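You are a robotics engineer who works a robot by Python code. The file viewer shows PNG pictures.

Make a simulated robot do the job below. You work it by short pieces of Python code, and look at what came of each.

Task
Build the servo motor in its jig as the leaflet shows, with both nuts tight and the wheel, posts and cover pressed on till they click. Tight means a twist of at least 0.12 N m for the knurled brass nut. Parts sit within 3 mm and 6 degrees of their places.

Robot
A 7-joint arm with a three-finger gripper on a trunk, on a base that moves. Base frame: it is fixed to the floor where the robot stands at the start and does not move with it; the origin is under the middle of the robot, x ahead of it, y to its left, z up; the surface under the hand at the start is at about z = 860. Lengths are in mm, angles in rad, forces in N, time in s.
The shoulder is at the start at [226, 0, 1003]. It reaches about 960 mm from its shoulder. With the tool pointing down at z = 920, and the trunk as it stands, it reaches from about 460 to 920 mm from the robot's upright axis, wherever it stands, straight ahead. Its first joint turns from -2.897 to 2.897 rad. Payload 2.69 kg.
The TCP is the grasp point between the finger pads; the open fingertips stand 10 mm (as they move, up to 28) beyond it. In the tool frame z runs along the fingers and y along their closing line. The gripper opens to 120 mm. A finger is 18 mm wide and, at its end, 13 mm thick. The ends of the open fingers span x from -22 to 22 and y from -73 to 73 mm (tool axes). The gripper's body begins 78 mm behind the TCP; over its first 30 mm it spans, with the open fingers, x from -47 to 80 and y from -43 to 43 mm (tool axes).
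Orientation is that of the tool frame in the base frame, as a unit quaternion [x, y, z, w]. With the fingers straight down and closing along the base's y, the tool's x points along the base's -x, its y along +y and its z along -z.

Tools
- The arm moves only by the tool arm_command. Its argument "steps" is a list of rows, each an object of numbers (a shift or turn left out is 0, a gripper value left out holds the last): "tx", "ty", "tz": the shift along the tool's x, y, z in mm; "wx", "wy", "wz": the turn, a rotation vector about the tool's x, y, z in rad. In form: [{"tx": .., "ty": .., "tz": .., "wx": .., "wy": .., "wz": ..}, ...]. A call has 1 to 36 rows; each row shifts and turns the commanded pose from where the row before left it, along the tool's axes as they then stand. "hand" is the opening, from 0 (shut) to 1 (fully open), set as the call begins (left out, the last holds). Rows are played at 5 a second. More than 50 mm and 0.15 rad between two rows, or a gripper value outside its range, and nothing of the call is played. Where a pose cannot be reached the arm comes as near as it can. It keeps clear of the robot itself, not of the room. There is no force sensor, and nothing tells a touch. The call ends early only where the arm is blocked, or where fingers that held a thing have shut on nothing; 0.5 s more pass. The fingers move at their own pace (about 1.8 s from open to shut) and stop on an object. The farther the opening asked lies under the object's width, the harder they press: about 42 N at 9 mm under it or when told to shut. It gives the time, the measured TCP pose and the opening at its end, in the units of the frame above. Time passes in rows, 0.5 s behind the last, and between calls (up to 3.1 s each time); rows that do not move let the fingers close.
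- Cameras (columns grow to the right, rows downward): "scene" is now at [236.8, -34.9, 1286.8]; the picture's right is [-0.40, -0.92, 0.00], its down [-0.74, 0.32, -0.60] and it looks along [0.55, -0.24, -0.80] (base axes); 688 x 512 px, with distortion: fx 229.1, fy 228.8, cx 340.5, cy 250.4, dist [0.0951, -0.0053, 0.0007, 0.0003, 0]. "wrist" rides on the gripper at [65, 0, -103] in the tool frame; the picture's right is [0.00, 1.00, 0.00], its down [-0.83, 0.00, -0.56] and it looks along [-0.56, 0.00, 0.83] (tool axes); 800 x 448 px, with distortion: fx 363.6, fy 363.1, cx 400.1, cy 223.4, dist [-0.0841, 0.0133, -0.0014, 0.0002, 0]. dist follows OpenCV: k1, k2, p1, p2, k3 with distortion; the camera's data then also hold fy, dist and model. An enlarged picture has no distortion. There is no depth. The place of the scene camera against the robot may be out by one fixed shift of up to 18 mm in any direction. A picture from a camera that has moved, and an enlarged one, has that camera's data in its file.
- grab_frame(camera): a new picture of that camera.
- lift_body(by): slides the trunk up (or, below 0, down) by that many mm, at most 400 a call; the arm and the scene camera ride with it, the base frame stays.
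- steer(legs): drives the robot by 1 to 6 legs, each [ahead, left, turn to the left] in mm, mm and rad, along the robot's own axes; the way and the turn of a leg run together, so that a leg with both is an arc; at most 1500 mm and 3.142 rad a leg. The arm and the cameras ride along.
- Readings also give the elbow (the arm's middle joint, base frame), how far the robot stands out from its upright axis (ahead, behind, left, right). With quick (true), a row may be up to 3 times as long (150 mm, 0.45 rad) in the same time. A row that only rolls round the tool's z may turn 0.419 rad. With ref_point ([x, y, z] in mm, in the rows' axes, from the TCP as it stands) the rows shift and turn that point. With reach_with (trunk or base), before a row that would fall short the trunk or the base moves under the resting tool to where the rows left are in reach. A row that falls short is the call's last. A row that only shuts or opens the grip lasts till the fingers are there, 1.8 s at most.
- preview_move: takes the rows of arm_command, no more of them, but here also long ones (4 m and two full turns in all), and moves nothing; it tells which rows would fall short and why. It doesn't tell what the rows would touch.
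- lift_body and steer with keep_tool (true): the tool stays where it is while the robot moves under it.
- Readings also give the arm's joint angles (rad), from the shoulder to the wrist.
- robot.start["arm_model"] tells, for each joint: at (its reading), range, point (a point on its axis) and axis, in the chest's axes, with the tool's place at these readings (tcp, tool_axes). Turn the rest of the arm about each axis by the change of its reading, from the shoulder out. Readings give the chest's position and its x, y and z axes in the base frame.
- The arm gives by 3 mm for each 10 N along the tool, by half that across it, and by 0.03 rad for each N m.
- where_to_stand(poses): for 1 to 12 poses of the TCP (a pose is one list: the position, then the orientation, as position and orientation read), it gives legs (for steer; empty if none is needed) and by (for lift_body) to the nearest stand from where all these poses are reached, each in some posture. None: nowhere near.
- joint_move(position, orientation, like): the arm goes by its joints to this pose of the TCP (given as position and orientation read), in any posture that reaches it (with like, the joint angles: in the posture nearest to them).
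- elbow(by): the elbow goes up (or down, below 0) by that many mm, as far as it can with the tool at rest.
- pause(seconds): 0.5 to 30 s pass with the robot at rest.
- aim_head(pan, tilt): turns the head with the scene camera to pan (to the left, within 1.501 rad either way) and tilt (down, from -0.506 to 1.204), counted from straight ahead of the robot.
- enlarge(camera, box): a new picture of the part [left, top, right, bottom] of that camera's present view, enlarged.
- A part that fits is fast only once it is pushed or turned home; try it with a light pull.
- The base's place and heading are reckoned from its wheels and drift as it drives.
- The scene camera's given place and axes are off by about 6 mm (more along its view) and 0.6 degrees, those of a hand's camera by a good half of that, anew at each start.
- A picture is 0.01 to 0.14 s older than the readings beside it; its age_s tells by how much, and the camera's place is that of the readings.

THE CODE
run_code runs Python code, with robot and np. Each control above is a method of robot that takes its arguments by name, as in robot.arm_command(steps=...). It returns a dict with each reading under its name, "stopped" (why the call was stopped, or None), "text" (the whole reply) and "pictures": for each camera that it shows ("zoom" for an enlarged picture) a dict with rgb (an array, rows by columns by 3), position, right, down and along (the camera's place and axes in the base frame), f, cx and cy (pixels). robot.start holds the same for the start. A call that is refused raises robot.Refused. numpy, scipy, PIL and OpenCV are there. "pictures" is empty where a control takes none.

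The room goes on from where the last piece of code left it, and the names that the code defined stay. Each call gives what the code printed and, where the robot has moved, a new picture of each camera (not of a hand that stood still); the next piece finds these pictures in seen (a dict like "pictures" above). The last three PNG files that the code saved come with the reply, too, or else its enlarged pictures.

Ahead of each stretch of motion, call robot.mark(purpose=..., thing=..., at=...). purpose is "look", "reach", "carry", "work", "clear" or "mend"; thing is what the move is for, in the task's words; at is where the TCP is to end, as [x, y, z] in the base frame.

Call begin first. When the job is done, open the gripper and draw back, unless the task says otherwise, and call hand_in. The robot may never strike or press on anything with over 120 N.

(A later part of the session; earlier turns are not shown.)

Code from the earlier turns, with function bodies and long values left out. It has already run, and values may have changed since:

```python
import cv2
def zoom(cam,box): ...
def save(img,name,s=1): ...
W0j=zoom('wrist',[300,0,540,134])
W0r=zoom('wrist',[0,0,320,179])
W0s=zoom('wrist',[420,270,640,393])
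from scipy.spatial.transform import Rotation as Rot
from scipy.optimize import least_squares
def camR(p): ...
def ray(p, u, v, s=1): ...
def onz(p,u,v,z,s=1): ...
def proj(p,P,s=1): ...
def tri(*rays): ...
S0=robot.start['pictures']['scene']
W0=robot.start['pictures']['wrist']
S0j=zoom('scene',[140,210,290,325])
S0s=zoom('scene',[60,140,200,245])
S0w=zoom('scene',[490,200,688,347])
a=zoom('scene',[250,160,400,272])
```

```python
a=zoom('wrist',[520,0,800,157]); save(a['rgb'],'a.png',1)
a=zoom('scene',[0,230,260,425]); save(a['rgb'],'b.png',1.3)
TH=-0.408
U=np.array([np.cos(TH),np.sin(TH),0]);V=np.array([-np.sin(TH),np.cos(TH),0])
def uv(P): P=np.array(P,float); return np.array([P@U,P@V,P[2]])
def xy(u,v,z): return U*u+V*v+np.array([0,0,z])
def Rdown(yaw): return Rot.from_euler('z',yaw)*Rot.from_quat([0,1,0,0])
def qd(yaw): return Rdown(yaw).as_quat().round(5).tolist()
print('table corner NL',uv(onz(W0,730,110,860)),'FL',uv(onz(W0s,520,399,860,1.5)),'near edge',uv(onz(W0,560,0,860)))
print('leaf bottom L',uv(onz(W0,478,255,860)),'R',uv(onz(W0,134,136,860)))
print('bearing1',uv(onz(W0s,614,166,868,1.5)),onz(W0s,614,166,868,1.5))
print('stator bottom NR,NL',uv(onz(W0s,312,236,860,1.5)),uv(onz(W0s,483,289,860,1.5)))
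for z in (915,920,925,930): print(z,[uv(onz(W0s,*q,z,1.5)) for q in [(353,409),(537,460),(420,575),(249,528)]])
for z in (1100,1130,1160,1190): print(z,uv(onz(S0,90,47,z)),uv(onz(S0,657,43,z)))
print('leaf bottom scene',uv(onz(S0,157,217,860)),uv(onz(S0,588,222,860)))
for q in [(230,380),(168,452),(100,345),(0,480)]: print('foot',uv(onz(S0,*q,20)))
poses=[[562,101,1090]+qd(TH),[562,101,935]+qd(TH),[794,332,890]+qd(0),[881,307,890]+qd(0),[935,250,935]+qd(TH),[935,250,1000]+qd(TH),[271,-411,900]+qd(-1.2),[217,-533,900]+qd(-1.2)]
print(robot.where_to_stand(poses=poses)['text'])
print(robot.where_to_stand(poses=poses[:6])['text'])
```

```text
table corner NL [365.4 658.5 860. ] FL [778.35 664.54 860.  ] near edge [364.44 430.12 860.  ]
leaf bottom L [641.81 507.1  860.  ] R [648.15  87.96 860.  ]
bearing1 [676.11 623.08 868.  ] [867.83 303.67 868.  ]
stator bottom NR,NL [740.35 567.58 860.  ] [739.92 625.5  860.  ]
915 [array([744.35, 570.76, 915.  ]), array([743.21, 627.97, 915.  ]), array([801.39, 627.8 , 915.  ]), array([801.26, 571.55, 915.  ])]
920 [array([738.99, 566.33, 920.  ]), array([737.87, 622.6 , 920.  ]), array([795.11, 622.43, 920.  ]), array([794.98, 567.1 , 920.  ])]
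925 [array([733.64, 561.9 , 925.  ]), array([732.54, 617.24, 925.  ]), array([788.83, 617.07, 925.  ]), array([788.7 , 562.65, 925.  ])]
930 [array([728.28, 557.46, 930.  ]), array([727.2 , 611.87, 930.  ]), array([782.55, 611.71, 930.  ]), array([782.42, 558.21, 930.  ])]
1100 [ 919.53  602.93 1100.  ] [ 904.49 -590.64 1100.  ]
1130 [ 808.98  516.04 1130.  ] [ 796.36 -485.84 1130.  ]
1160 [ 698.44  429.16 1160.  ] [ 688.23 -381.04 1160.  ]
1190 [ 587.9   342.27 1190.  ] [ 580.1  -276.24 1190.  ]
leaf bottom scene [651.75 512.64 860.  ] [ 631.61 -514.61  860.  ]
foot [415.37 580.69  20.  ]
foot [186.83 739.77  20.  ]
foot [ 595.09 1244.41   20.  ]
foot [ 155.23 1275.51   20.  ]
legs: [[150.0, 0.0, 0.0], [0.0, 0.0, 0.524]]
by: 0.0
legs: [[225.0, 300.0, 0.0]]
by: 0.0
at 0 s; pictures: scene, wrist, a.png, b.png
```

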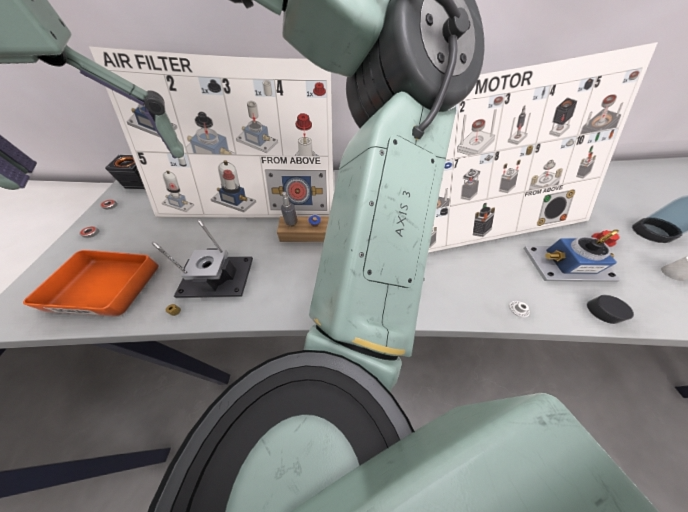

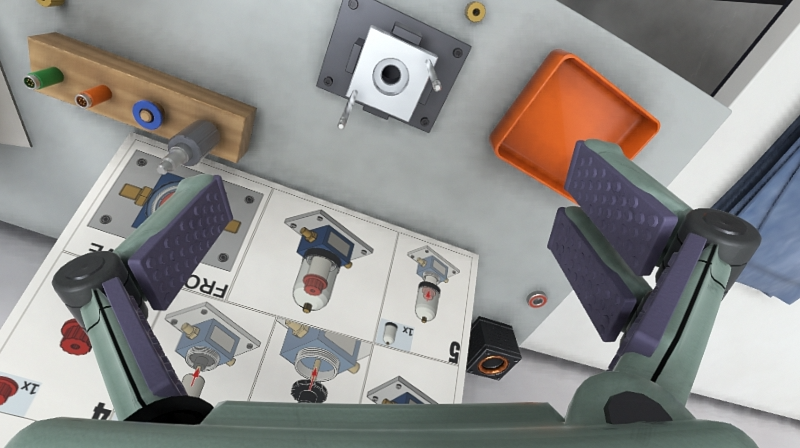

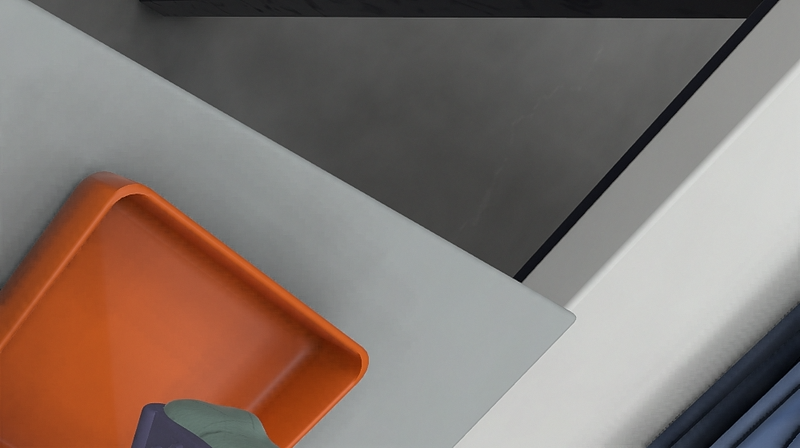

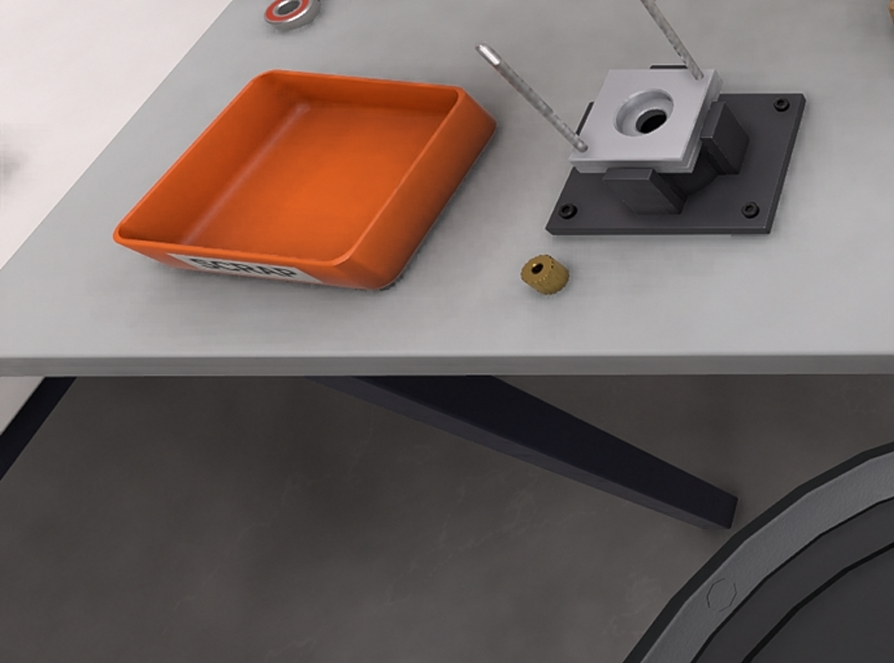

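```python
robot.mark(purpose='look',thing='room on the left, bearings and stator',at=[562.9,109.9,1119.9])
r=robot.aim_head(pan=0.7,tilt=0.93); print(r['text'])
S1=robot.grab_frame(camera='scene')['pictures']['scene']; save(S1['rgb'],'a.png',2)
```

```text
clock: 1.7
position: [562.9, 109.9, 1119.9]
orientation: [0.0, 1.0, 0.0, 0.0]
grip_width: 120.2
joint angles: [0.773, 2.049, -0.923, 1.81, -0.89, 1.993, -1.789]
elbow: [468.8, -197.7, 1187.7]
trunk travel left (down, up): [-580.0, 33.0]
robot x, y, heading: [-0.1, 1.1, -0.002]
stands out: [610.0, 306.0, 306.0, 306.0]
chest position: [125.6, 0.5, 1004.3]
chest axes: [[1.0, 0.0, 0.0], [0.0, 1.0, 0.0], [0.0, 0.0, 1.0]]
head pan, tilt: [0.698, 0.93]
at 2 s; pictures: scene, wrist, a.png
```

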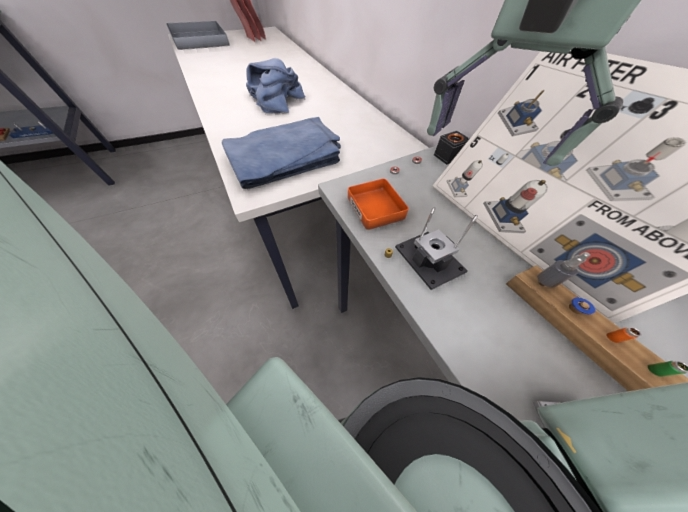

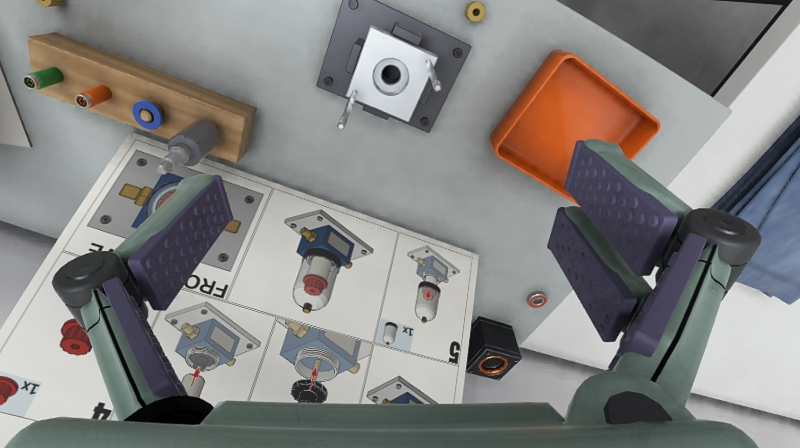

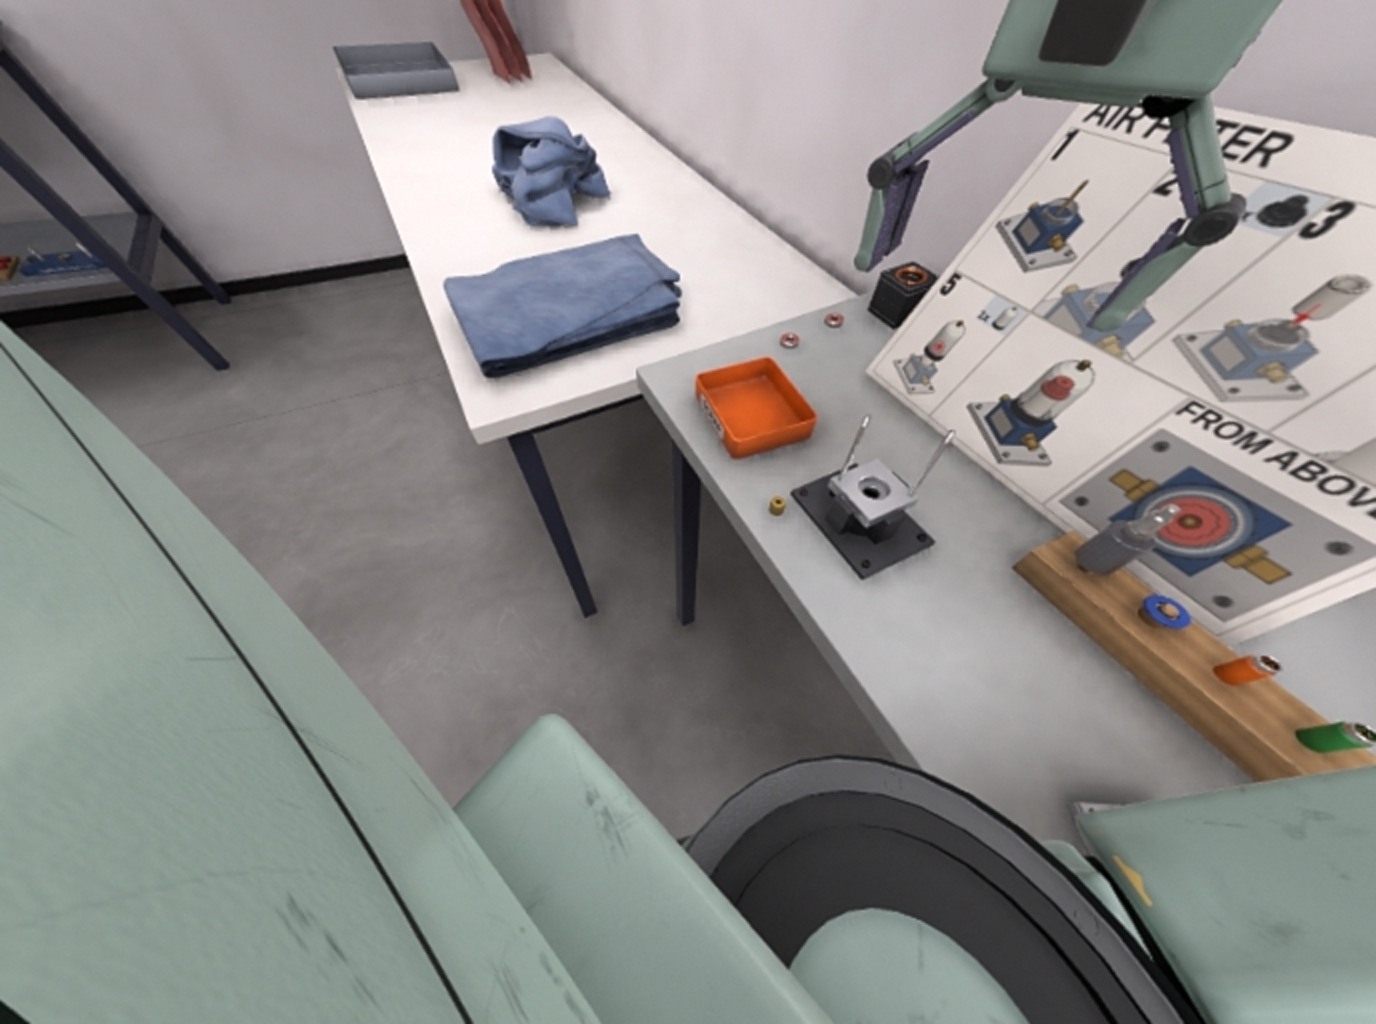

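```python
print(S1['position'],S1['along'])
for z in (750,800,850): print('white corner',uv(onz(S1,474,430,z,2)))
print('legs',uv(onz(S1,590,613,0,2)),uv(onz(S1,686,622,0,2)))
print('cap corner',uv(onz(S1,1074,803,875,2)))
AM=robot.start['arm_model']
q0=np.array(AM['at']);PT=np.array(AM['point']);AX=np.array(AM['axis']);AX/=np.linalg.norm(AX,axis=1)[:,None];RG=np.array(AM['range'])
TA=np.array(AM['tool_axes'])
def fk(q):
    R=np.eye(3);t=np.zeros(3);pts=[]
    for i in range(7):
        pts.append(R@PT[i]+t)
        Ri=Rot.from_rotvec(AX[i]*(q[i]-q0[i])).as_matrix()
        t=t+R@(PT[i]-Ri@PT[i]);R=R@Ri
    return R@np.array(AM['tcp'])+t,R@TA.T,np.array(pts)
def ik(P,Rm,qi,base=(0,0,0),zc=1004,w=0.02,fix=None):
    Rb=Rot.from_euler('z',base[2]).as_matrix(); c=np.array([base[0],base[1],0])+Rb@np.array([125.6,0,zc-1.8])
    Pl=Rb.T@(np.array(P)-c);Rl=Rb.T@Rm
    def f(q):
        p,R,_=fk(q); e=np.r_[(p-Pl)/10,Rot.from_matrix(Rl.T@R).as_rotvec()*30,w*(q-qi)]
        if fix is not None: e=np.r_[e,(q[fix[0]]-fix[1])*3]
        return e
    s=least_squares(f,np.clip(qi,RG[:,0]+1e-4,RG[:,1]-1e-4),bounds=(RG[:,0],RG[:,1]))
    p,R,pts=fk(s.x)
    return s.x,np.linalg.norm(s.fun[:6])*10,(Rb@pts.T).T+c
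print(np.linalg.norm(PT[3]-PT[1]),np.linalg.norm(PT[5]-PT[3]))
T=dict(jigHi=(476,316,1070),jigMid=(476,316,1020),jigLo=(476,316,940),b2=(590,618,890),b1=(676,623,890),stator=(768,596,925),statorUp=(720,600,960),rotor=(612,162,990),rotorUp=(612,162,1040),washer=(612,115,935),green=(612,25,945),cap=(470,40,890),nut2=(500,-40,895),nut1=(405,362,895))
for bs in [(0,280,0),(0,280,-0.408),(-50,280,-0.2),(0,200,0.2)]:
    b=xy(bs[0],bs[1],0);print('base',bs)
    for n,t in T.items():
        q,e,pts=ik(xy(*t),Rdown(TH).as_matrix(),q0,(b[0],b[1],bs[2]),zc=1030)
        print('  ',n,q,round(e,1),'elbow',uv(pts[3]).round())
```

```text
[ 223.5   56.6 1286.8] [ 0.46  0.38 -0.8 ]
white corner [126.89 776.77 750.  ]
white corner [132.08 717.52 800.  ]
white corner [137.28 658.27 850.  ]
legs [188.17 751.22   0.  ] [427.42 599.12   0.  ]
cap corner [449.19  51.35 875.  ]
361.72580776051905 361.69961293869255
base (0, 280, 0)
   jigHi [ 1.73  1.8  -0.79  2.2  -0.87  2.01 -2.01] 0.0 elbow [ 317.   41. 1133.]
   jigMid [ 1.71  1.67 -0.85  2.31 -0.97  2.01 -1.96] 0.0 elbow [ 328.   33. 1085.]
   jigLo [ 1.72  1.47 -1.    2.45 -1.17  2.01 -1.94] 0.0 elbow [ 329.   29. 1011.]
   b2 [ 0.82  1.73 -1.42  1.93 -1.37  1.65 -1.6 ] 0.0 elbow [ 546.  261. 1090.]
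   b1 [ 0.75  1.72 -1.46  1.64 -1.42  1.67 -1.82] 0.0 elbow [ 554.  285. 1084.]
   stator [ 0.68  1.75 -1.46  1.28 -1.43  1.73 -2.11] 0.0 elbow [ 557.  309. 1098.]
   statorUp [ 0.73  1.8  -1.39  1.45 -1.36  1.77 -1.98] 0.0 elbow [ 549.  291. 1116.]
   rotor [ 1.76  1.63 -1.1   1.83 -1.38  2.01 -2.61] 0.0 elbow [ 316.   27. 1067.]
   rotorUp [ 1.76  1.76 -1.08  1.74 -1.27  2.01 -2.63] 0.0 elbow [ 314.   35. 1114.]
   washer [ 1.86  1.61 -1.23  1.81 -1.45  1.89 -2.75] 0.0 elbow [ 284.   17. 1054.]
   green [ 1.87  1.56 -1.17  1.6  -1.57  1.98 -3.  ] 0.9 elbow [ 279.   15. 1038.]
   cap [ 2.29  1.49 -1.25  2.05 -1.49  1.89 -2.97] 0.0 elbow [ 128.   17. 1010.]
   nut2 [ 2.2   1.52 -1.27  1.85 -1.57  1.89 -3.  ] 40.5 elbow [ 161.   11. 1021.]
   nut1 [ 1.96  2.16 -1.23  2.57 -0.9   1.29 -2.14] 40.6 elbow [ 247.   79. 1239.]
base (0, 280, -0.408)
   jigHi [ 1.06  1.84 -0.77  2.25 -0.81  1.95 -1.69] 0.0 elbow [ 413.   -4. 1150.]
   jigMid [ 1.09  1.78 -0.86  2.36 -0.89  1.88 -1.68] 0.0 elbow [ 412.  -15. 1124.]
   jigLo [ 1.13  1.69 -1.05  2.5  -1.08  1.77 -1.68] 0.0 elbow [ 406.  -28. 1088.]
   b2 [ 0.16  1.76 -1.47  1.79 -1.37  1.63 -1.5 ] 0.0 elbow [ 580.  257. 1098.]
   b1 [ 0.11  1.73 -1.49  1.5  -1.42  1.66 -1.74] 0.0 elbow [ 582.  276. 1088.]
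   stator [ 0.06  1.76 -1.49  1.16 -1.43  1.72 -2.03] 0.0 elbow [ 580.  293. 1100.]
   statorUp [ 0.11  1.82 -1.44  1.32 -1.36  1.76 -1.89] 0.0 elbow [ 575.  277. 1122.]
   rotor [ 1.27  1.66 -1.09  2.   -1.27  1.96 -2.34] 0.0 elbow [ 360.  -52. 1078.]
   rotorUp [ 1.25  1.75 -1.02  1.91 -1.19  2.01 -2.35] 0.0 elbow [ 364.  -44. 1111.]
   washer [ 1.4   1.62 -1.22  2.02 -1.36  1.86 -2.48] 0.0 elbow [ 320.  -68. 1059.]
   green [ 1.5   1.64 -1.22  1.86 -1.4   1.88 -2.74] 0.0 elbow [ 285.  -75. 1064.]
   cap [ 1.87  1.45 -1.21  2.31 -1.41  1.92 -2.7 ] 0.0 elbow [151. -73. 998.]
   nut2 [ 1.86  1.54 -1.27  2.05 -1.46  1.85 -2.94] 0.0 elbow [ 155.  -75. 1027.]
   nut1 [ 1.08  2.16 -1.23  2.57 -0.9   1.29 -1.67] 41.2 elbow [ 392.   38. 1239.]
base (-50, 280, -0.2)
   jigHi [ 1.34  1.81 -0.85  2.12 -0.94  2.01 -1.91] 0.0 elbow [ 343.   27. 1134.]
   jigMid [ 1.32  1.67 -0.91  2.23 -1.04  2.01 -1.87] 0.0 elbow [ 354.   20. 1087.]
   jigLo [ 1.39  1.59 -1.09  2.36 -1.2   1.88 -1.9 ] 0.0 elbow [ 336.    6. 1053.]
   b2 [ 0.48  1.73 -1.46  1.73 -1.39  1.65 -1.67] 0.0 elbow [ 522.  265. 1091.]
   b1 [ 0.39  1.72 -1.49  1.41 -1.44  1.67 -1.9 ] 0.0 elbow [ 527.  296. 1084.]
   stator [ 0.28  1.76 -1.5   0.98 -1.45  1.73 -2.22] 0.0 elbow [ 526.  335. 1098.]
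   statorUp [ 0.36  1.81 -1.44  1.19 -1.39  1.77 -2.07] 0.0 elbow [ 521.  308. 1117.]
   rotor [ 1.44  1.69 -1.16  1.77 -1.36  1.95 -2.54] 0.0 elbow [ 319.    2. 1086.]
   rotorUp [ 1.41  1.77 -1.1   1.68 -1.3   2.01 -2.55] 0.0 elbow [ 325.   11. 1115.]
   washer [ 1.54  1.66 -1.28  1.77 -1.42  1.84 -2.66] 0.0 elbow [ 289.  -13. 1069.]
   green [ 1.6   1.69 -1.3   1.58 -1.45  1.84 -2.92] 0.0 elbow [ 267.  -18. 1080.]
   cap [ 1.98  1.53 -1.27  2.08 -1.46  1.85 -2.83] 0.0 elbow [ 131.  -33. 1022.]
   nut2 [ 1.91  1.5  -1.25  1.82 -1.57  1.9  -3.  ] 11.4 elbow [ 159.  -35. 1013.]
   nut1 [ 1.54  2.16 -1.28  2.57 -0.98  1.24 -1.93] 11.5 elbow [ 272.   50. 1238.]
base (0, 200, 0.2)
   jigHi [ 1.76  1.8  -0.83  2.16 -0.91  2.01 -1.89] 0.0 elbow [ 349.   24. 1134.]
   jigMid [ 1.74  1.67 -0.88  2.27 -1.01  2.01 -1.85] 0.0 elbow [ 361.   18. 1086.]
   jigLo [ 1.75  1.48 -1.02  2.4  -1.21  2.01 -1.83] 0.0 elbow [ 362.   14. 1013.]
   b2 [ 0.89  1.72 -1.44  1.78 -1.4   1.66 -1.63] 0.0 elbow [ 536.  262. 1087.]
   b1 [ 0.81  1.71 -1.48  1.47 -1.44  1.68 -1.86] 0.0 elbow [ 541.  290. 1083.]
   stator [ 0.73  1.75 -1.48  1.07 -1.45  1.74 -2.17] 0.0 elbow [ 540.  322. 1097.]
   statorUp [ 0.79  1.8  -1.42  1.26 -1.39  1.78 -2.02] 0.0 elbow [ 535.  300. 1115.]
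   rotor [ 1.85  1.63 -1.1   1.81 -1.38  2.01 -2.51] 0.0 elbow [ 330.   -0. 1067.]
   rotorUp [ 1.85  1.77 -1.08  1.73 -1.28  2.01 -2.54] 0.0 elbow [ 328.    8. 1114.]
   washer [ 1.96  1.6  -1.23  1.82 -1.45  1.9  -2.65] 0.0 elbow [ 296.  -15. 1051.]
   green [ 2.03  1.64 -1.25  1.63 -1.47  1.89 -2.91] 0.0 elbow [ 272.  -20. 1066.]
   cap [ 2.4   1.45 -1.23  2.11 -1.5   1.93 -2.83] 0.0 elbow [139. -29. 998.]
   nut2 [ 2.34  1.49 -1.24  1.86 -1.57  1.92 -3.  ] 13.3 elbow [ 161.  -32. 1009.]
   nut1 [ 1.95  2.16 -1.26  2.57 -0.95  1.25 -1.94] 22.4 elbow [ 284.   52. 1238.]
at 2 s; pictures: none, as the robot has not moved
```

```python
S1s=zoom('scene',[380,100,494,185]); save(S1s['rgb'],'a.png',1.5)
S1j=zoom('scene',[372,200,492,290]); save(S1j['rgb'],'b.png',1.5)
a=zoom('scene',[420,0,660,179]); S1g=a; save(a['rgb'],'c.png',1.5)
print('rear edge right',uv(onz(S0,620,161,860)),uv(onz(S0,686,158,860)),'wrist',uv(onz(W0,0,221,860)),uv(onz(W0,55,238,860)))
for z in (780,800,820,840): print('white rear',uv(onz(W0s,520,399,z,1.5)),uv(onz(W0s,990,538,z,1.5)),uv(onz(S0s,0,393,z,1.8)),uv(onz(S1,551,54,z,2)))
```

```text
rear edge right [ 863.42 -725.09  860.  ] [ 862.81 -876.88  860.  ] wrist [845.6 -88.5 860. ] [843.22 -15.74 860.  ]
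white rear [858.53 745.4  780.  ] [856.8  971.09 780.  ] [877.75 965.2  780.  ] [ 877.87 2669.45  780.  ]
white rear [838.48 725.19 800.  ] [836.83 940.67 800.  ] [852.24 929.56 800.  ] [ 850.43 2569.65  800.  ]
white rear [818.44 704.97 820.  ] [816.87 910.25 820.  ] [826.72 893.91 820.  ] [ 823.   2469.86  820.  ]
white rear [798.4  684.75 840.  ] [796.9  879.83 840.  ] [801.21 858.26 840.  ] [ 795.57 2370.06  840.  ]
at 2 s; pictures: a.png, b.png, c.png
```

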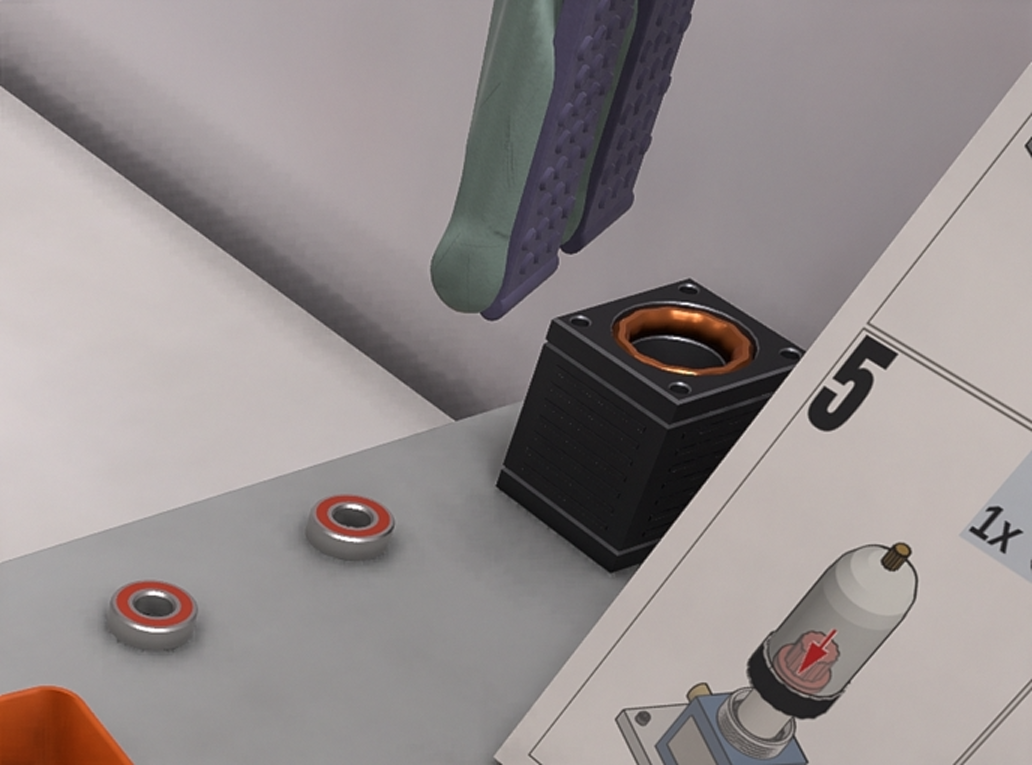

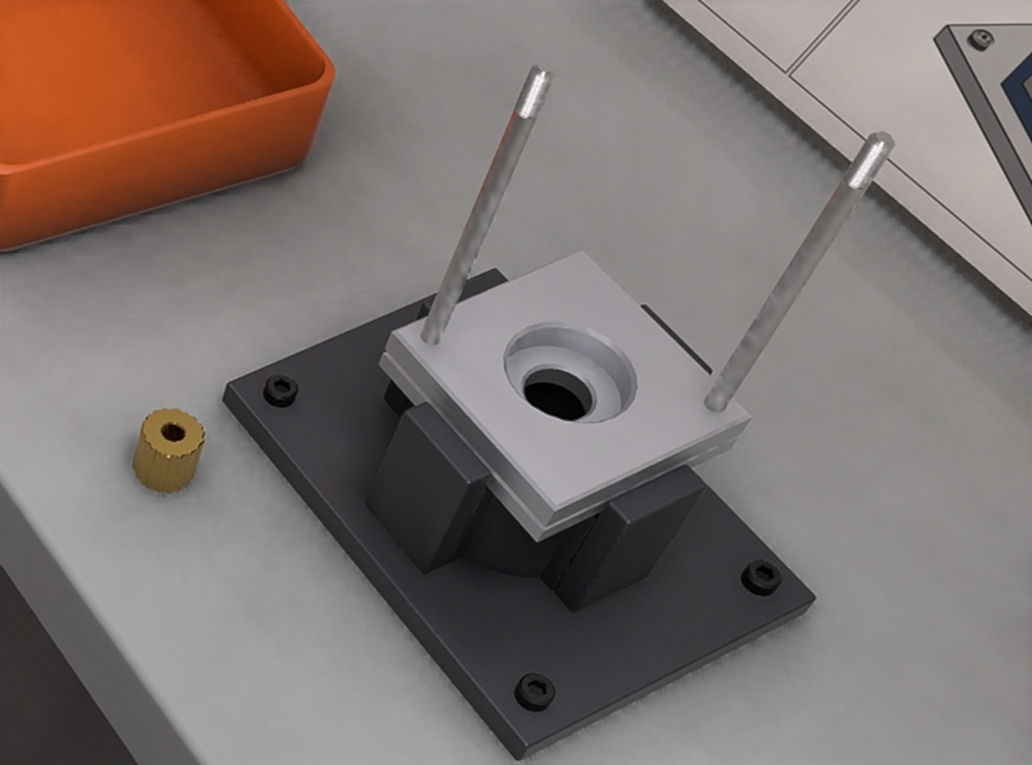

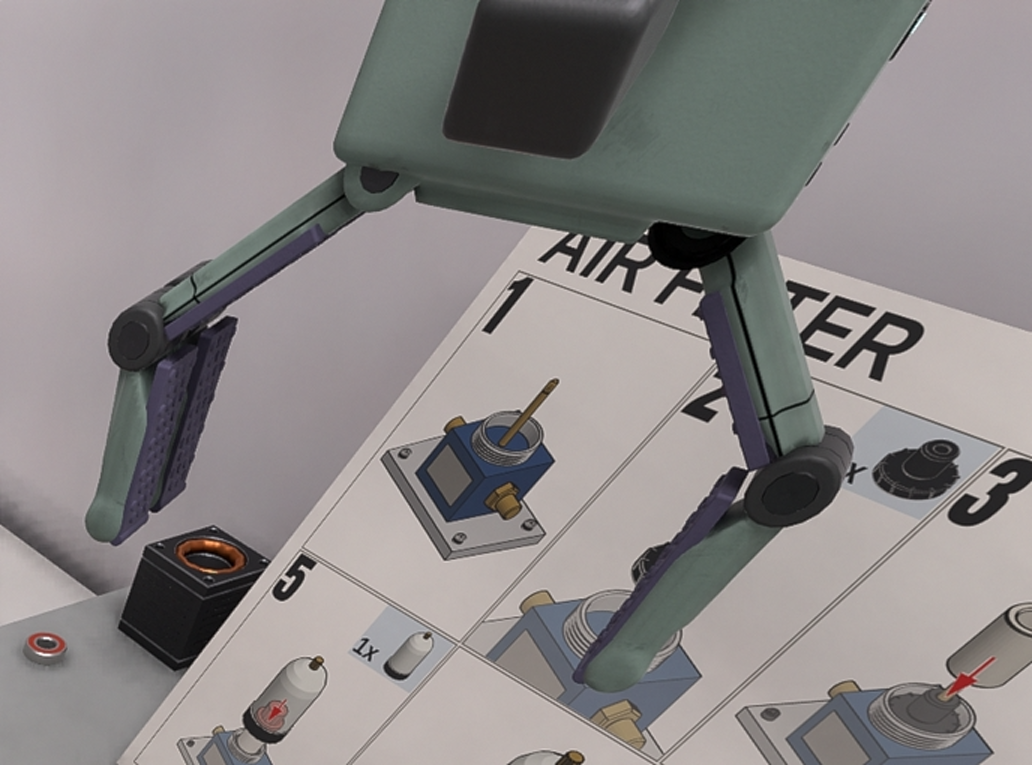

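```python
def leafdist(pts):
    # min distance of forearm / wrist axis to the air filter leaflet
    best=1e9
    for a,b in ((pts[3],pts[5]),):
        for t in np.linspace(0,1,40):
            p=uv(a+(b-a)*t); s=np.clip((p[0]-645)*0.5+(p[2]-860)*0.866,0,300); v=np.clip(p[1],88,510)
            best=min(best,np.linalg.norm(p-np.array([645+0.5*s,v,860+0.866*s])))
    return best
for bs in [(-15,310,0),(0,310,0.2),(10,320,0.35),(0,200,0)]:
    b=xy(bs[0],bs[1],0);print('base',bs)
    for n in ('stator','jigLo','rotorUp','washer'):
      for q2 in (1.5,1.8,2.1):
        q,e,pts=ik(xy(*T[n]),Rdown(TH).as_matrix(),q0,(b[0],b[1],bs[2]),zc=1004,fix=(1,q2))
        print('  ',n,q,round(e,1),'elbow',uv(pts[3]).round(),round(leafdist(pts)))
Wf=zoom('wrist',[40,160,300,306]); save(Wf['rgb'],'a.png',1)
Wg=zoom('wrist',[500,120,780,277]); save(Wg['rgb'],'b.png',1)
```

```text
base (-15, 310, 0)
   stator [ 0.64  1.56 -1.1   1.23 -1.75  2.01 -2.19] 0.2 elbow [ 550.  347. 1014.] 76
   stator [ 0.71  1.8  -1.45  1.23 -1.39  1.76 -2.19] 0.0 elbow [ 536.  328. 1088.] 82
   stator [ 0.68  2.1  -1.9   1.23 -0.96  1.48 -2.3 ] 0.0 elbow [ 506.  347. 1174.] 91
   jigLo [ 1.78  1.54 -0.97  2.35 -1.15  2.01 -2.08] 0.1 elbow [ 292.   52. 1010.] 304
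   jigLo [ 1.94  1.8  -1.09  2.35 -1.06  1.73 -2.22] 0.0 elbow [ 238.   54. 1100.] 304
   jigLo [ 2.09  2.1  -1.17  2.35 -0.93  1.46 -2.4 ] 0.0 elbow [ 191.   94. 1196.] 304
   rotorUp [ 1.75  1.84 -1.11  1.59 -1.27  2.01 -2.76] 1.3 elbow [ 301.   72. 1112.] 240
   rotorUp [ 1.75  1.84 -1.11  1.59 -1.26  2.01 -2.76] 0.2 elbow [ 301.   73. 1113.] 240
   rotorUp [ 1.85  2.1  -1.34  1.59 -1.03  1.76 -2.88] 0.0 elbow [ 266.  100. 1191.] 240
   washer [ 1.79  1.57 -1.13  1.68 -1.52  2.01 -2.84] 0.2 elbow [ 291.   52. 1016.] 184
   washer [ 1.87  1.8  -1.34  1.67 -1.31  1.77 -2.88] 0.0 elbow [ 264.   56. 1092.] 184
   washer [ 1.9   2.1  -1.61  1.67 -1.05  1.49 -2.99] 0.0 elbow [ 251.   92. 1183.] 184
base (0, 310, 0.2)
   stator [ 0.92  1.56 -1.1   1.26 -1.74  2.01 -2.24] 0.2 elbow [ 538.  359. 1013.] 79
   stator [ 0.99  1.8  -1.45  1.26 -1.39  1.75 -2.24] 0.0 elbow [ 522.  340. 1088.] 85
   stator [ 0.96  2.1  -1.88  1.26 -0.97  1.48 -2.35] 0.0 elbow [ 494.  361. 1175.] 93
   jigLo [ 2.07  1.54 -1.    2.3  -1.19  2.01 -2.23] 0.2 elbow [ 253.   84. 1011.] 304
   jigLo [ 2.22  1.8  -1.12  2.29 -1.09  1.74 -2.36] 0.0 elbow [ 203.   91. 1099.] 304
   jigLo [ 2.35  2.1  -1.22  2.29 -0.95  1.46 -2.53] 0.0 elbow [ 165.  133. 1194.] 304
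   rotorUp [ 1.96  1.84 -1.14  1.49 -1.31  2.01 -2.88] 1.3 elbow [ 292.  111. 1113.] 240
   rotorUp [ 1.96  1.85 -1.14  1.49 -1.3   2.01 -2.88] 0.2 elbow [ 292.  112. 1115.] 240
   rotorUp [ 2.04  2.1  -1.4   1.49 -1.05  1.76 -2.99] 0.0 elbow [ 262.  139. 1189.] 240
   washer [ 1.99  1.57 -1.13  1.56 -1.57  2.01 -2.96] 0.3 elbow [ 285.   91. 1018.] 184
   washer [ 2.06  1.8  -1.37  1.56 -1.34  1.77 -2.99] 0.0 elbow [ 260.   96. 1091.] 184
   washer [ 2.08  1.89 -1.45  1.57 -1.26  1.68 -3.  ] 2.9 elbow [ 254.  103. 1118.] 184
base (10, 320, 0.35)
   stator [ 1.12  1.56 -1.1   1.24 -1.75  2.01 -2.31] 0.2 elbow [ 521.  376. 1013.] 83
   stator [ 1.2   1.8  -1.45  1.24 -1.39  1.76 -2.31] 0.0 elbow [ 505.  358. 1088.] 88
   stator [ 1.16  2.1  -1.89  1.24 -0.97  1.48 -2.42] 0.0 elbow [ 478.  381. 1174.] 95
   jigLo [ 2.28  1.55 -1.03  2.22 -1.24  2.01 -2.37] 0.2 elbow [ 222.  117. 1013.] 304
   jigLo [ 2.41  1.8  -1.16  2.22 -1.13  1.75 -2.48] 0.0 elbow [ 178.  126. 1098.] 304
   jigLo [ 2.53  2.1  -1.27  2.22 -0.98  1.47 -2.64] 0.0 elbow [ 146.  169. 1193.] 304
   rotorUp [ 2.09  1.85 -1.17  1.37 -1.36  2.01 -3.  ] 1.4 elbow [ 287.  150. 1114.] 240
   rotorUp [ 2.09  1.85 -1.17  1.36 -1.35  2.01 -3.  ] 0.2 elbow [ 287.  151. 1116.] 240
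   rotorUp [ 2.11  1.9  -1.22  1.37 -1.3   1.96 -3.  ] 2.7 elbow [ 280.  154. 1130.] 241
   washer [ 2.13  1.6  -1.16  1.48 -1.59  1.97 -3.  ] 16.7 elbow [ 275.  129. 1027.] 187
   washer [ 2.15  1.65 -1.22  1.48 -1.54  1.92 -3.  ] 16.8 elbow [ 269.  128. 1042.] 187
   washer [ 2.17  1.7  -1.27  1.48 -1.48  1.87 -3.  ] 17.5 elbow [ 264.  129. 1058.] 187
base (0, 200, 0)
   stator [ 0.37  1.56 -1.06  1.05 -1.85  2.01 -2.12] 0.2 elbow [ 566.  332. 1017.] 72
   stator [ 0.45  1.8  -1.48  1.05 -1.41  1.76 -2.11] 0.0 elbow [ 558.  311. 1087.] 78
   stator [ 0.39  2.1  -2.04  1.05 -0.88  1.48 -2.23] 0.0 elbow [ 525.  328. 1170.] 88
   jigLo [ 1.42  1.53 -0.94  2.42 -1.09  2.01 -1.64] 0.1 elbow [ 423.   -1. 1008.] 275
   jigLo [ 1.59  1.8  -1.04  2.42 -1.02  1.73 -1.8 ] 0.0 elbow [ 365.  -20. 1101.] 304
   jigLo [ 1.77  2.1  -1.11  2.42 -0.89  1.45 -2.  ] 0.0 elbow [ 301.    0. 1198.] 304
   rotorUp [ 1.64  1.82 -1.04  1.8  -1.17  2.01 -2.42] 1.2 elbow [ 350.  -25. 1109.] 240
   rotorUp [ 1.64  1.83 -1.04  1.79 -1.17  2.01 -2.42] 0.1 elbow [ 350.  -25. 1111.] 240
   rotorUp [ 1.78  2.1  -1.23  1.79 -0.97  1.74 -2.57] 0.0 elbow [ 300.   -3. 1194.] 240
   washer [ 1.72  1.56 -1.11  1.92 -1.42  2.01 -2.5 ] 0.2 elbow [ 331.  -50. 1013.] 184
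   washer [ 1.81  1.8  -1.28  1.92 -1.25  1.75 -2.57] 0.0 elbow [ 299.  -48. 1094.] 184
   washer [ 1.87  2.1  -1.48  1.92 -1.04  1.48 -2.69] 0.0 elbow [ 275.  -14. 1187.] 184
at 2 s; pictures: a.png, b.png
```

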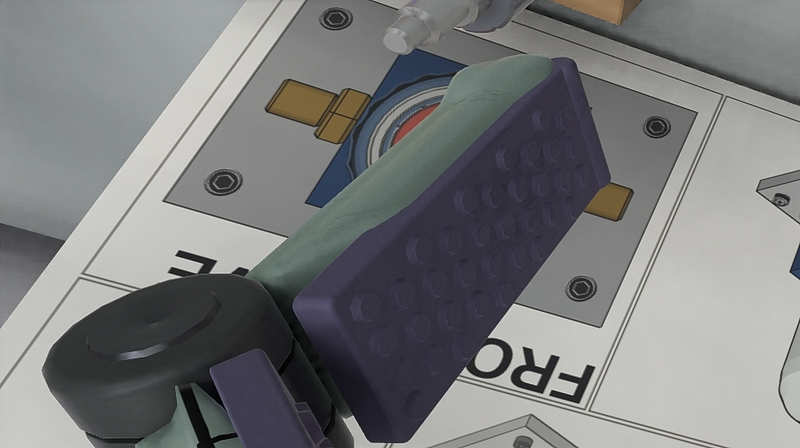

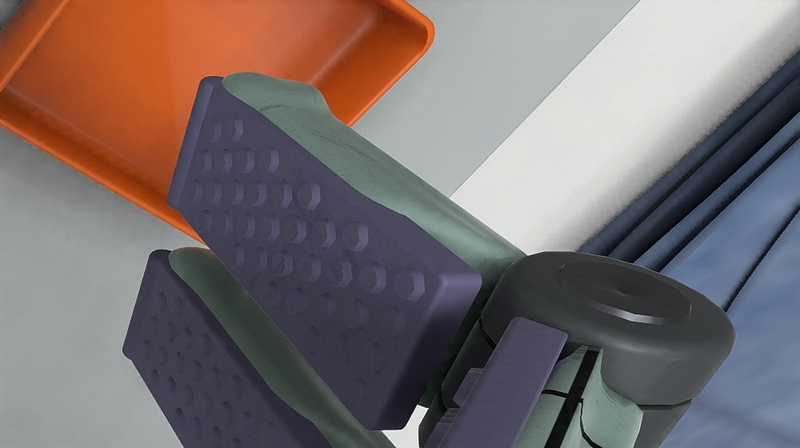

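```python
b=xy(-20,270,0)
robot.mark(purpose='reach',thing='first bearing',at=[785,330,890])
r=robot.steer(legs=[[float(b[0]),float(b[1]),0.0]]); print(r['text'])
r=robot.aim_head(pan=-0.3,tilt=0.8); print(r['text'])
last=r
```

```text
clock: 4.3
position: [651.0, 368.4, 1121.3]
orientation: [0.001, 1.0, 0.0, 0.0]
grip_width: 120.2
joint angles: [0.773, 2.049, -0.923, 1.81, -0.89, 1.993, -1.789]
elbow: [554.7, 62.1, 1186.2]
trunk travel left (down, up): [-580.0, 33.0]
robot x, y, heading: [87.4, 259.4, 0.0]
stands out: [610.0, 306.0, 306.0, 306.0]
chest position: [213.6, 260.2, 1002.9]
chest axes: [[1.0, -0.0019, 0.0002], [0.0019, 1.0, -0.0004], [-0.0002, 0.0004, 1.0]]
head pan, tilt: [0.698, 0.93]
clock: 5.9
position: [650.7, 367.4, 1119.4]
orientation: [0.001, 1.0, 0.0, 0.0]
grip_width: 120.2
joint angles: [0.773, 2.049, -0.923, 1.81, -0.89, 1.993, -1.789]
elbow: [554.7, 62.1, 1186.2]
trunk travel left (down, up): [-580.0, 33.0]
robot x, y, heading: [87.4, 259.1, 0.0]
stands out: [610.0, 306.0, 306.0, 306.0]
chest position: [212.0, 260.0, 1002.9]
chest axes: [[1.0, -0.0019, 0.0], [0.0019, 1.0, 0.0], [0.0, 0.0, 1.0]]
head pan, tilt: [-0.3, 0.801]
at 6 s; pictures: scene, wrist
```

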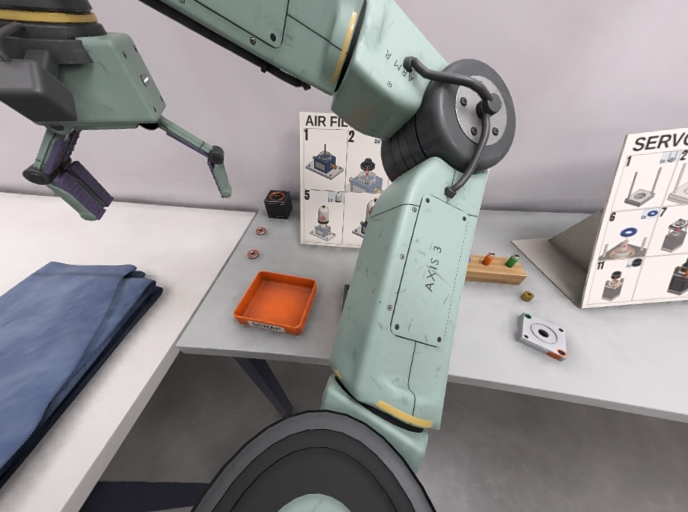

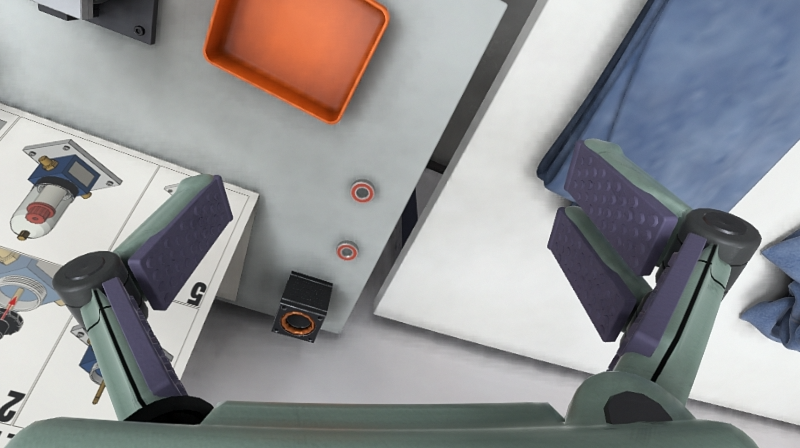

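```python
a=zoom('scene',[570,120,688,320]); save(a['rgb'],'a.png',1.5)
S2c=zoom('scene',[460,245,610,365]); save(S2c['rgb'],'b.png',1.5)
W1=seen['wrist'];S2=seen['scene']
W1b=zoom('wrist',[190,172,500,346]); save(W1b['rgb'],'c.png',1.5)
print({a:b for a,b in W1b.items() if a!='rgb'})
g=robot.grab_frame(camera='wrist'); print(g.keys(), g['text'])
```

```text
{'position': array([ 585.9,  369.1, 1222.3]), 'right': array([-0.,  1., -0.]), 'down': array([0.83, 0.  , 0.56]), 'along': array([ 0.56,  0.  , -0.83]), 'f': 900.6, 'cx': 544.9, 'cy': 130.9, 'age_s': 0.111}
dict_keys(['stopped', 'text', 'taken', 'pictures']) taken
at 6 s; pictures: a.png, b.png, c.png
```

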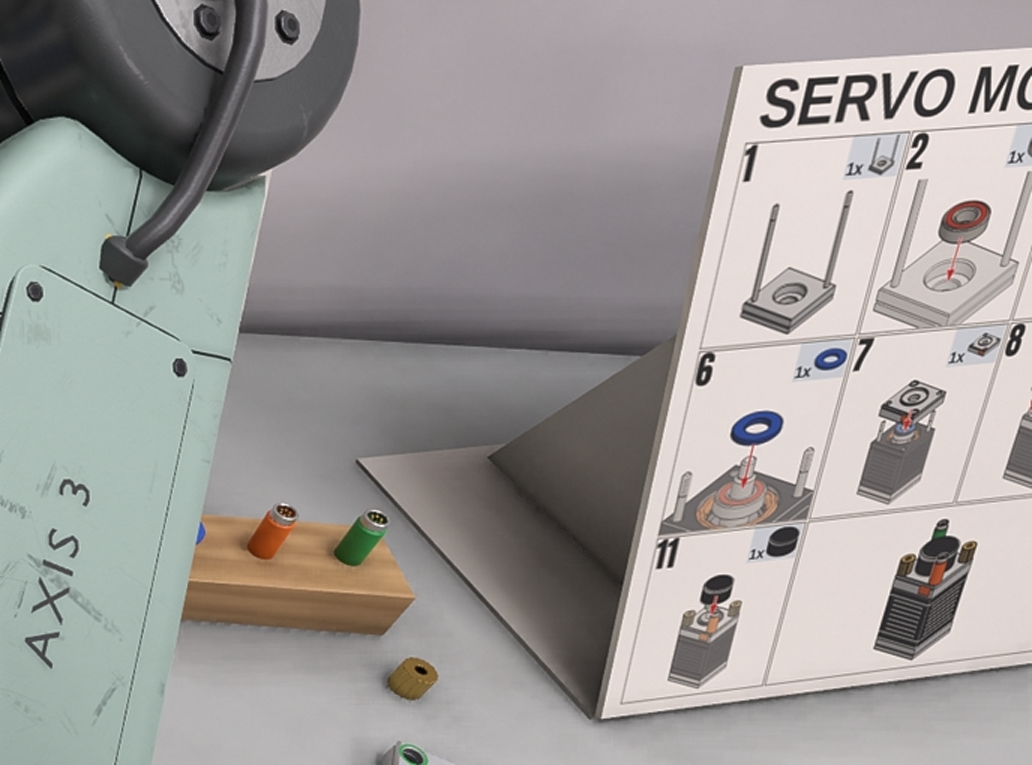

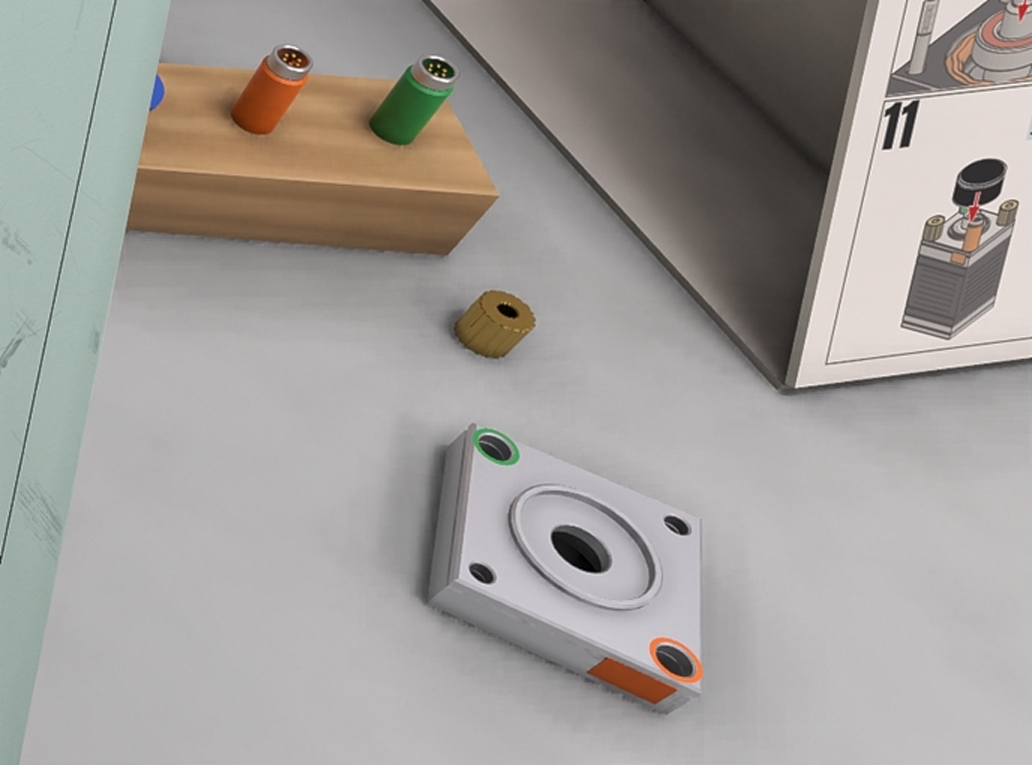

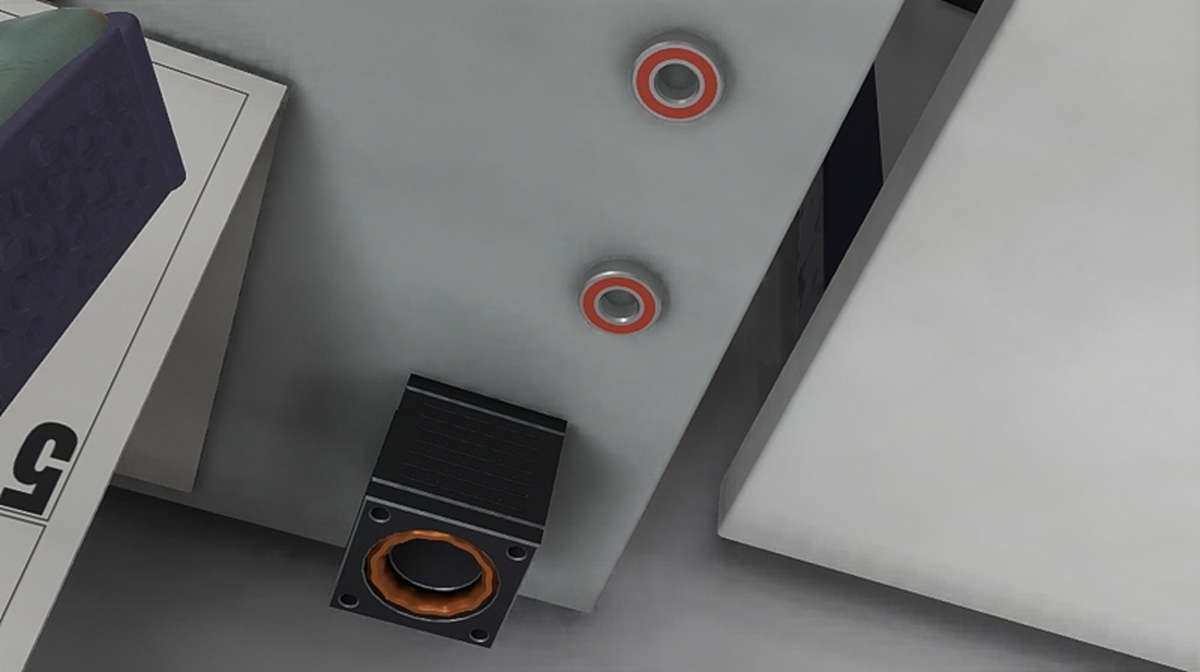

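```python
np.set_printoptions(precision=3,suppress=True,linewidth=170)
aC=np.radians(34.0)
RTC=np.array([[0,1,0],[-np.cos(aC),0,-np.sin(aC)],[-np.sin(aC),0,np.cos(aC)]]).T; PTC=np.array([65,0,-103.])
def toolpose(p):
    R=camR(p)@RTC.T; return np.array(p['position'])-R@PTC,Rot.from_matrix(R)
def yawtilt(R):
    z=R.apply([0,0,1]);y=R.apply([0,1,0]); return np.array([np.arctan2(-y[0],y[1]),z[0],z[1]])
def now():
    p=robot.grab_frame(camera='wrist')['pictures']['wrist']; return toolpose(p)
LOG=[]
def rows_from(P0,R0,poses):
    rows=[]
    for P,R in poses:
        t=R0.inv().apply(P-P0);w=(R0.inv()*R).as_rotvec()
        rows.append(dict(tx=float(t[0]),ty=float(t[1]),tz=float(t[2]),wx=float(w[0]),wy=float(w[1]),wz=float(w[2])));P0,R0=P,R
    return rows
def path(P0,R0,pts,R1,vmax=40,wmax=0.12,rad=30,turn=(0,1),dyaw=None):
    # rounded polyline with eased timing; orientation blended over the part 'turn' of the way
    pts=[np.array(P0,float)]+[np.array(p,float) for p in pts]; dense=[pts[0]]
    for i in range(1,len(pts)-1):
        a,b,c=pts[i-1:i+2];la=np.linalg.norm(a-b);lc=np.linalg.norm(c-b)
        s=b+(a-b)/la*min(rad,la/2);e=b+(c-b)/lc*min(rad,lc/2)
        for t in np.linspace(0,1,12): dense.append((1-t)**2*s+2*t*(1-t)*b+t*t*e)
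    dense.append(pts[-1]);dense=np.array(dense);sl=np.r_[0,np.cumsum(np.linalg.norm(np.diff(dense,axis=0),axis=1)+1e-9)]
    rv=(R1*R0.inv()).as_rotvec()
    for n in range(1,80):
        wgt=np.minimum(np.minimum(np.arange(1,n+1),np.arange(n,0,-1))/2.5,1);f=np.cumsum(wgt)/wgt.sum()
        g=np.clip((f-turn[0])/(turn[1]-turn[0]),0,1)
        if np.diff(np.r_[0,f]).max()*sl[-1]<=vmax and np.diff(np.r_[0,g]).max()*np.linalg.norm(rv)<=wmax: break
    return [(np.array([np.interp(fi*sl[-1],sl,dense[:,k]) for k in range(3)]),Rot.from_rotvec(rv*gi)*R0) for fi,gi in zip(f,g)]
def report(r,Pt=None):
    global last
    last=r;P,R=now();LOG.append((r,P,R))
    print('t',r['clock'],'stopped',r['stopped'],'| cam-tool',P.round(2),'uv',uv(P).round(1),'yaw/tilt',yawtilt(R).round(4),'| read',r['position'],'grip',r['grip_width'],'| err',None if Pt is None else (P-Pt).round(2))
    print('   q',r['joint angles'],'elbow uv',uv(r['elbow']).round(),'trunk',r['trunk travel left (down, up)'])
    return P,R
def go(pts,yaw=None,w=None,dry=False,R1=None,**k):
    if np.ndim(pts)==1: pts=[pts]
    P0,R0=now()
    if R1 is None: R1=R0 if yaw is None else Rdown(yaw)
    rows=rows_from(P0,R0,path(P0,R0,pts,R1,**k))
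    if dry: print(len(rows),robot.preview_move(steps=rows)['text']);return
    kw={} if w is None else dict(hand=float(w)/120)
    r=robot.arm_command(steps=rows,**kw); return report(r,np.array(pts[-1]))
print(toolpose(W0)[0],yawtilt(toolpose(W0)[1]),toolpose(W1)[0],yawtilt(toolpose(W1)[1]))
bA=onz(W1b,677,82,868,1.5);bB=onz(W1b,620,304,868,1.5);print(bA,uv(bA),bB,uv(bB))
print(tri(ray(W1b,620,304,1.5),ray(W0s,614,166,1.5)))
print(tri(ray(W1b,380,514,1.5),ray(W0s,361,428,1.5)),tri(ray(W1b,411,374,1.5),ray(W0s,312,236,1.5)))
go([bA+[-12,3,110]],yaw=-0.9,dry=True)
```

```text
[ 564.015  109.505 1119.16 ] [ 0.005 -0.004  0.002] [ 650.568  369.227 1119.091] [ 0.003 -0.003 -0.001]
[782.151 327.464 868.   ] [588.02  610.922 868.   ] [866.534 303.807 868.   ] [674.863 622.688 868.   ]
(array([867.147, 303.626, 867.997]), [0.49, 0.49])
(array([911.097, 229.883, 919.862]), [0.02, 0.02]) (array([902.869, 226.641, 861.842]), [0.1, 0.1])
10 every row is in reach
at 6 s; pictures: scene, wrist
```

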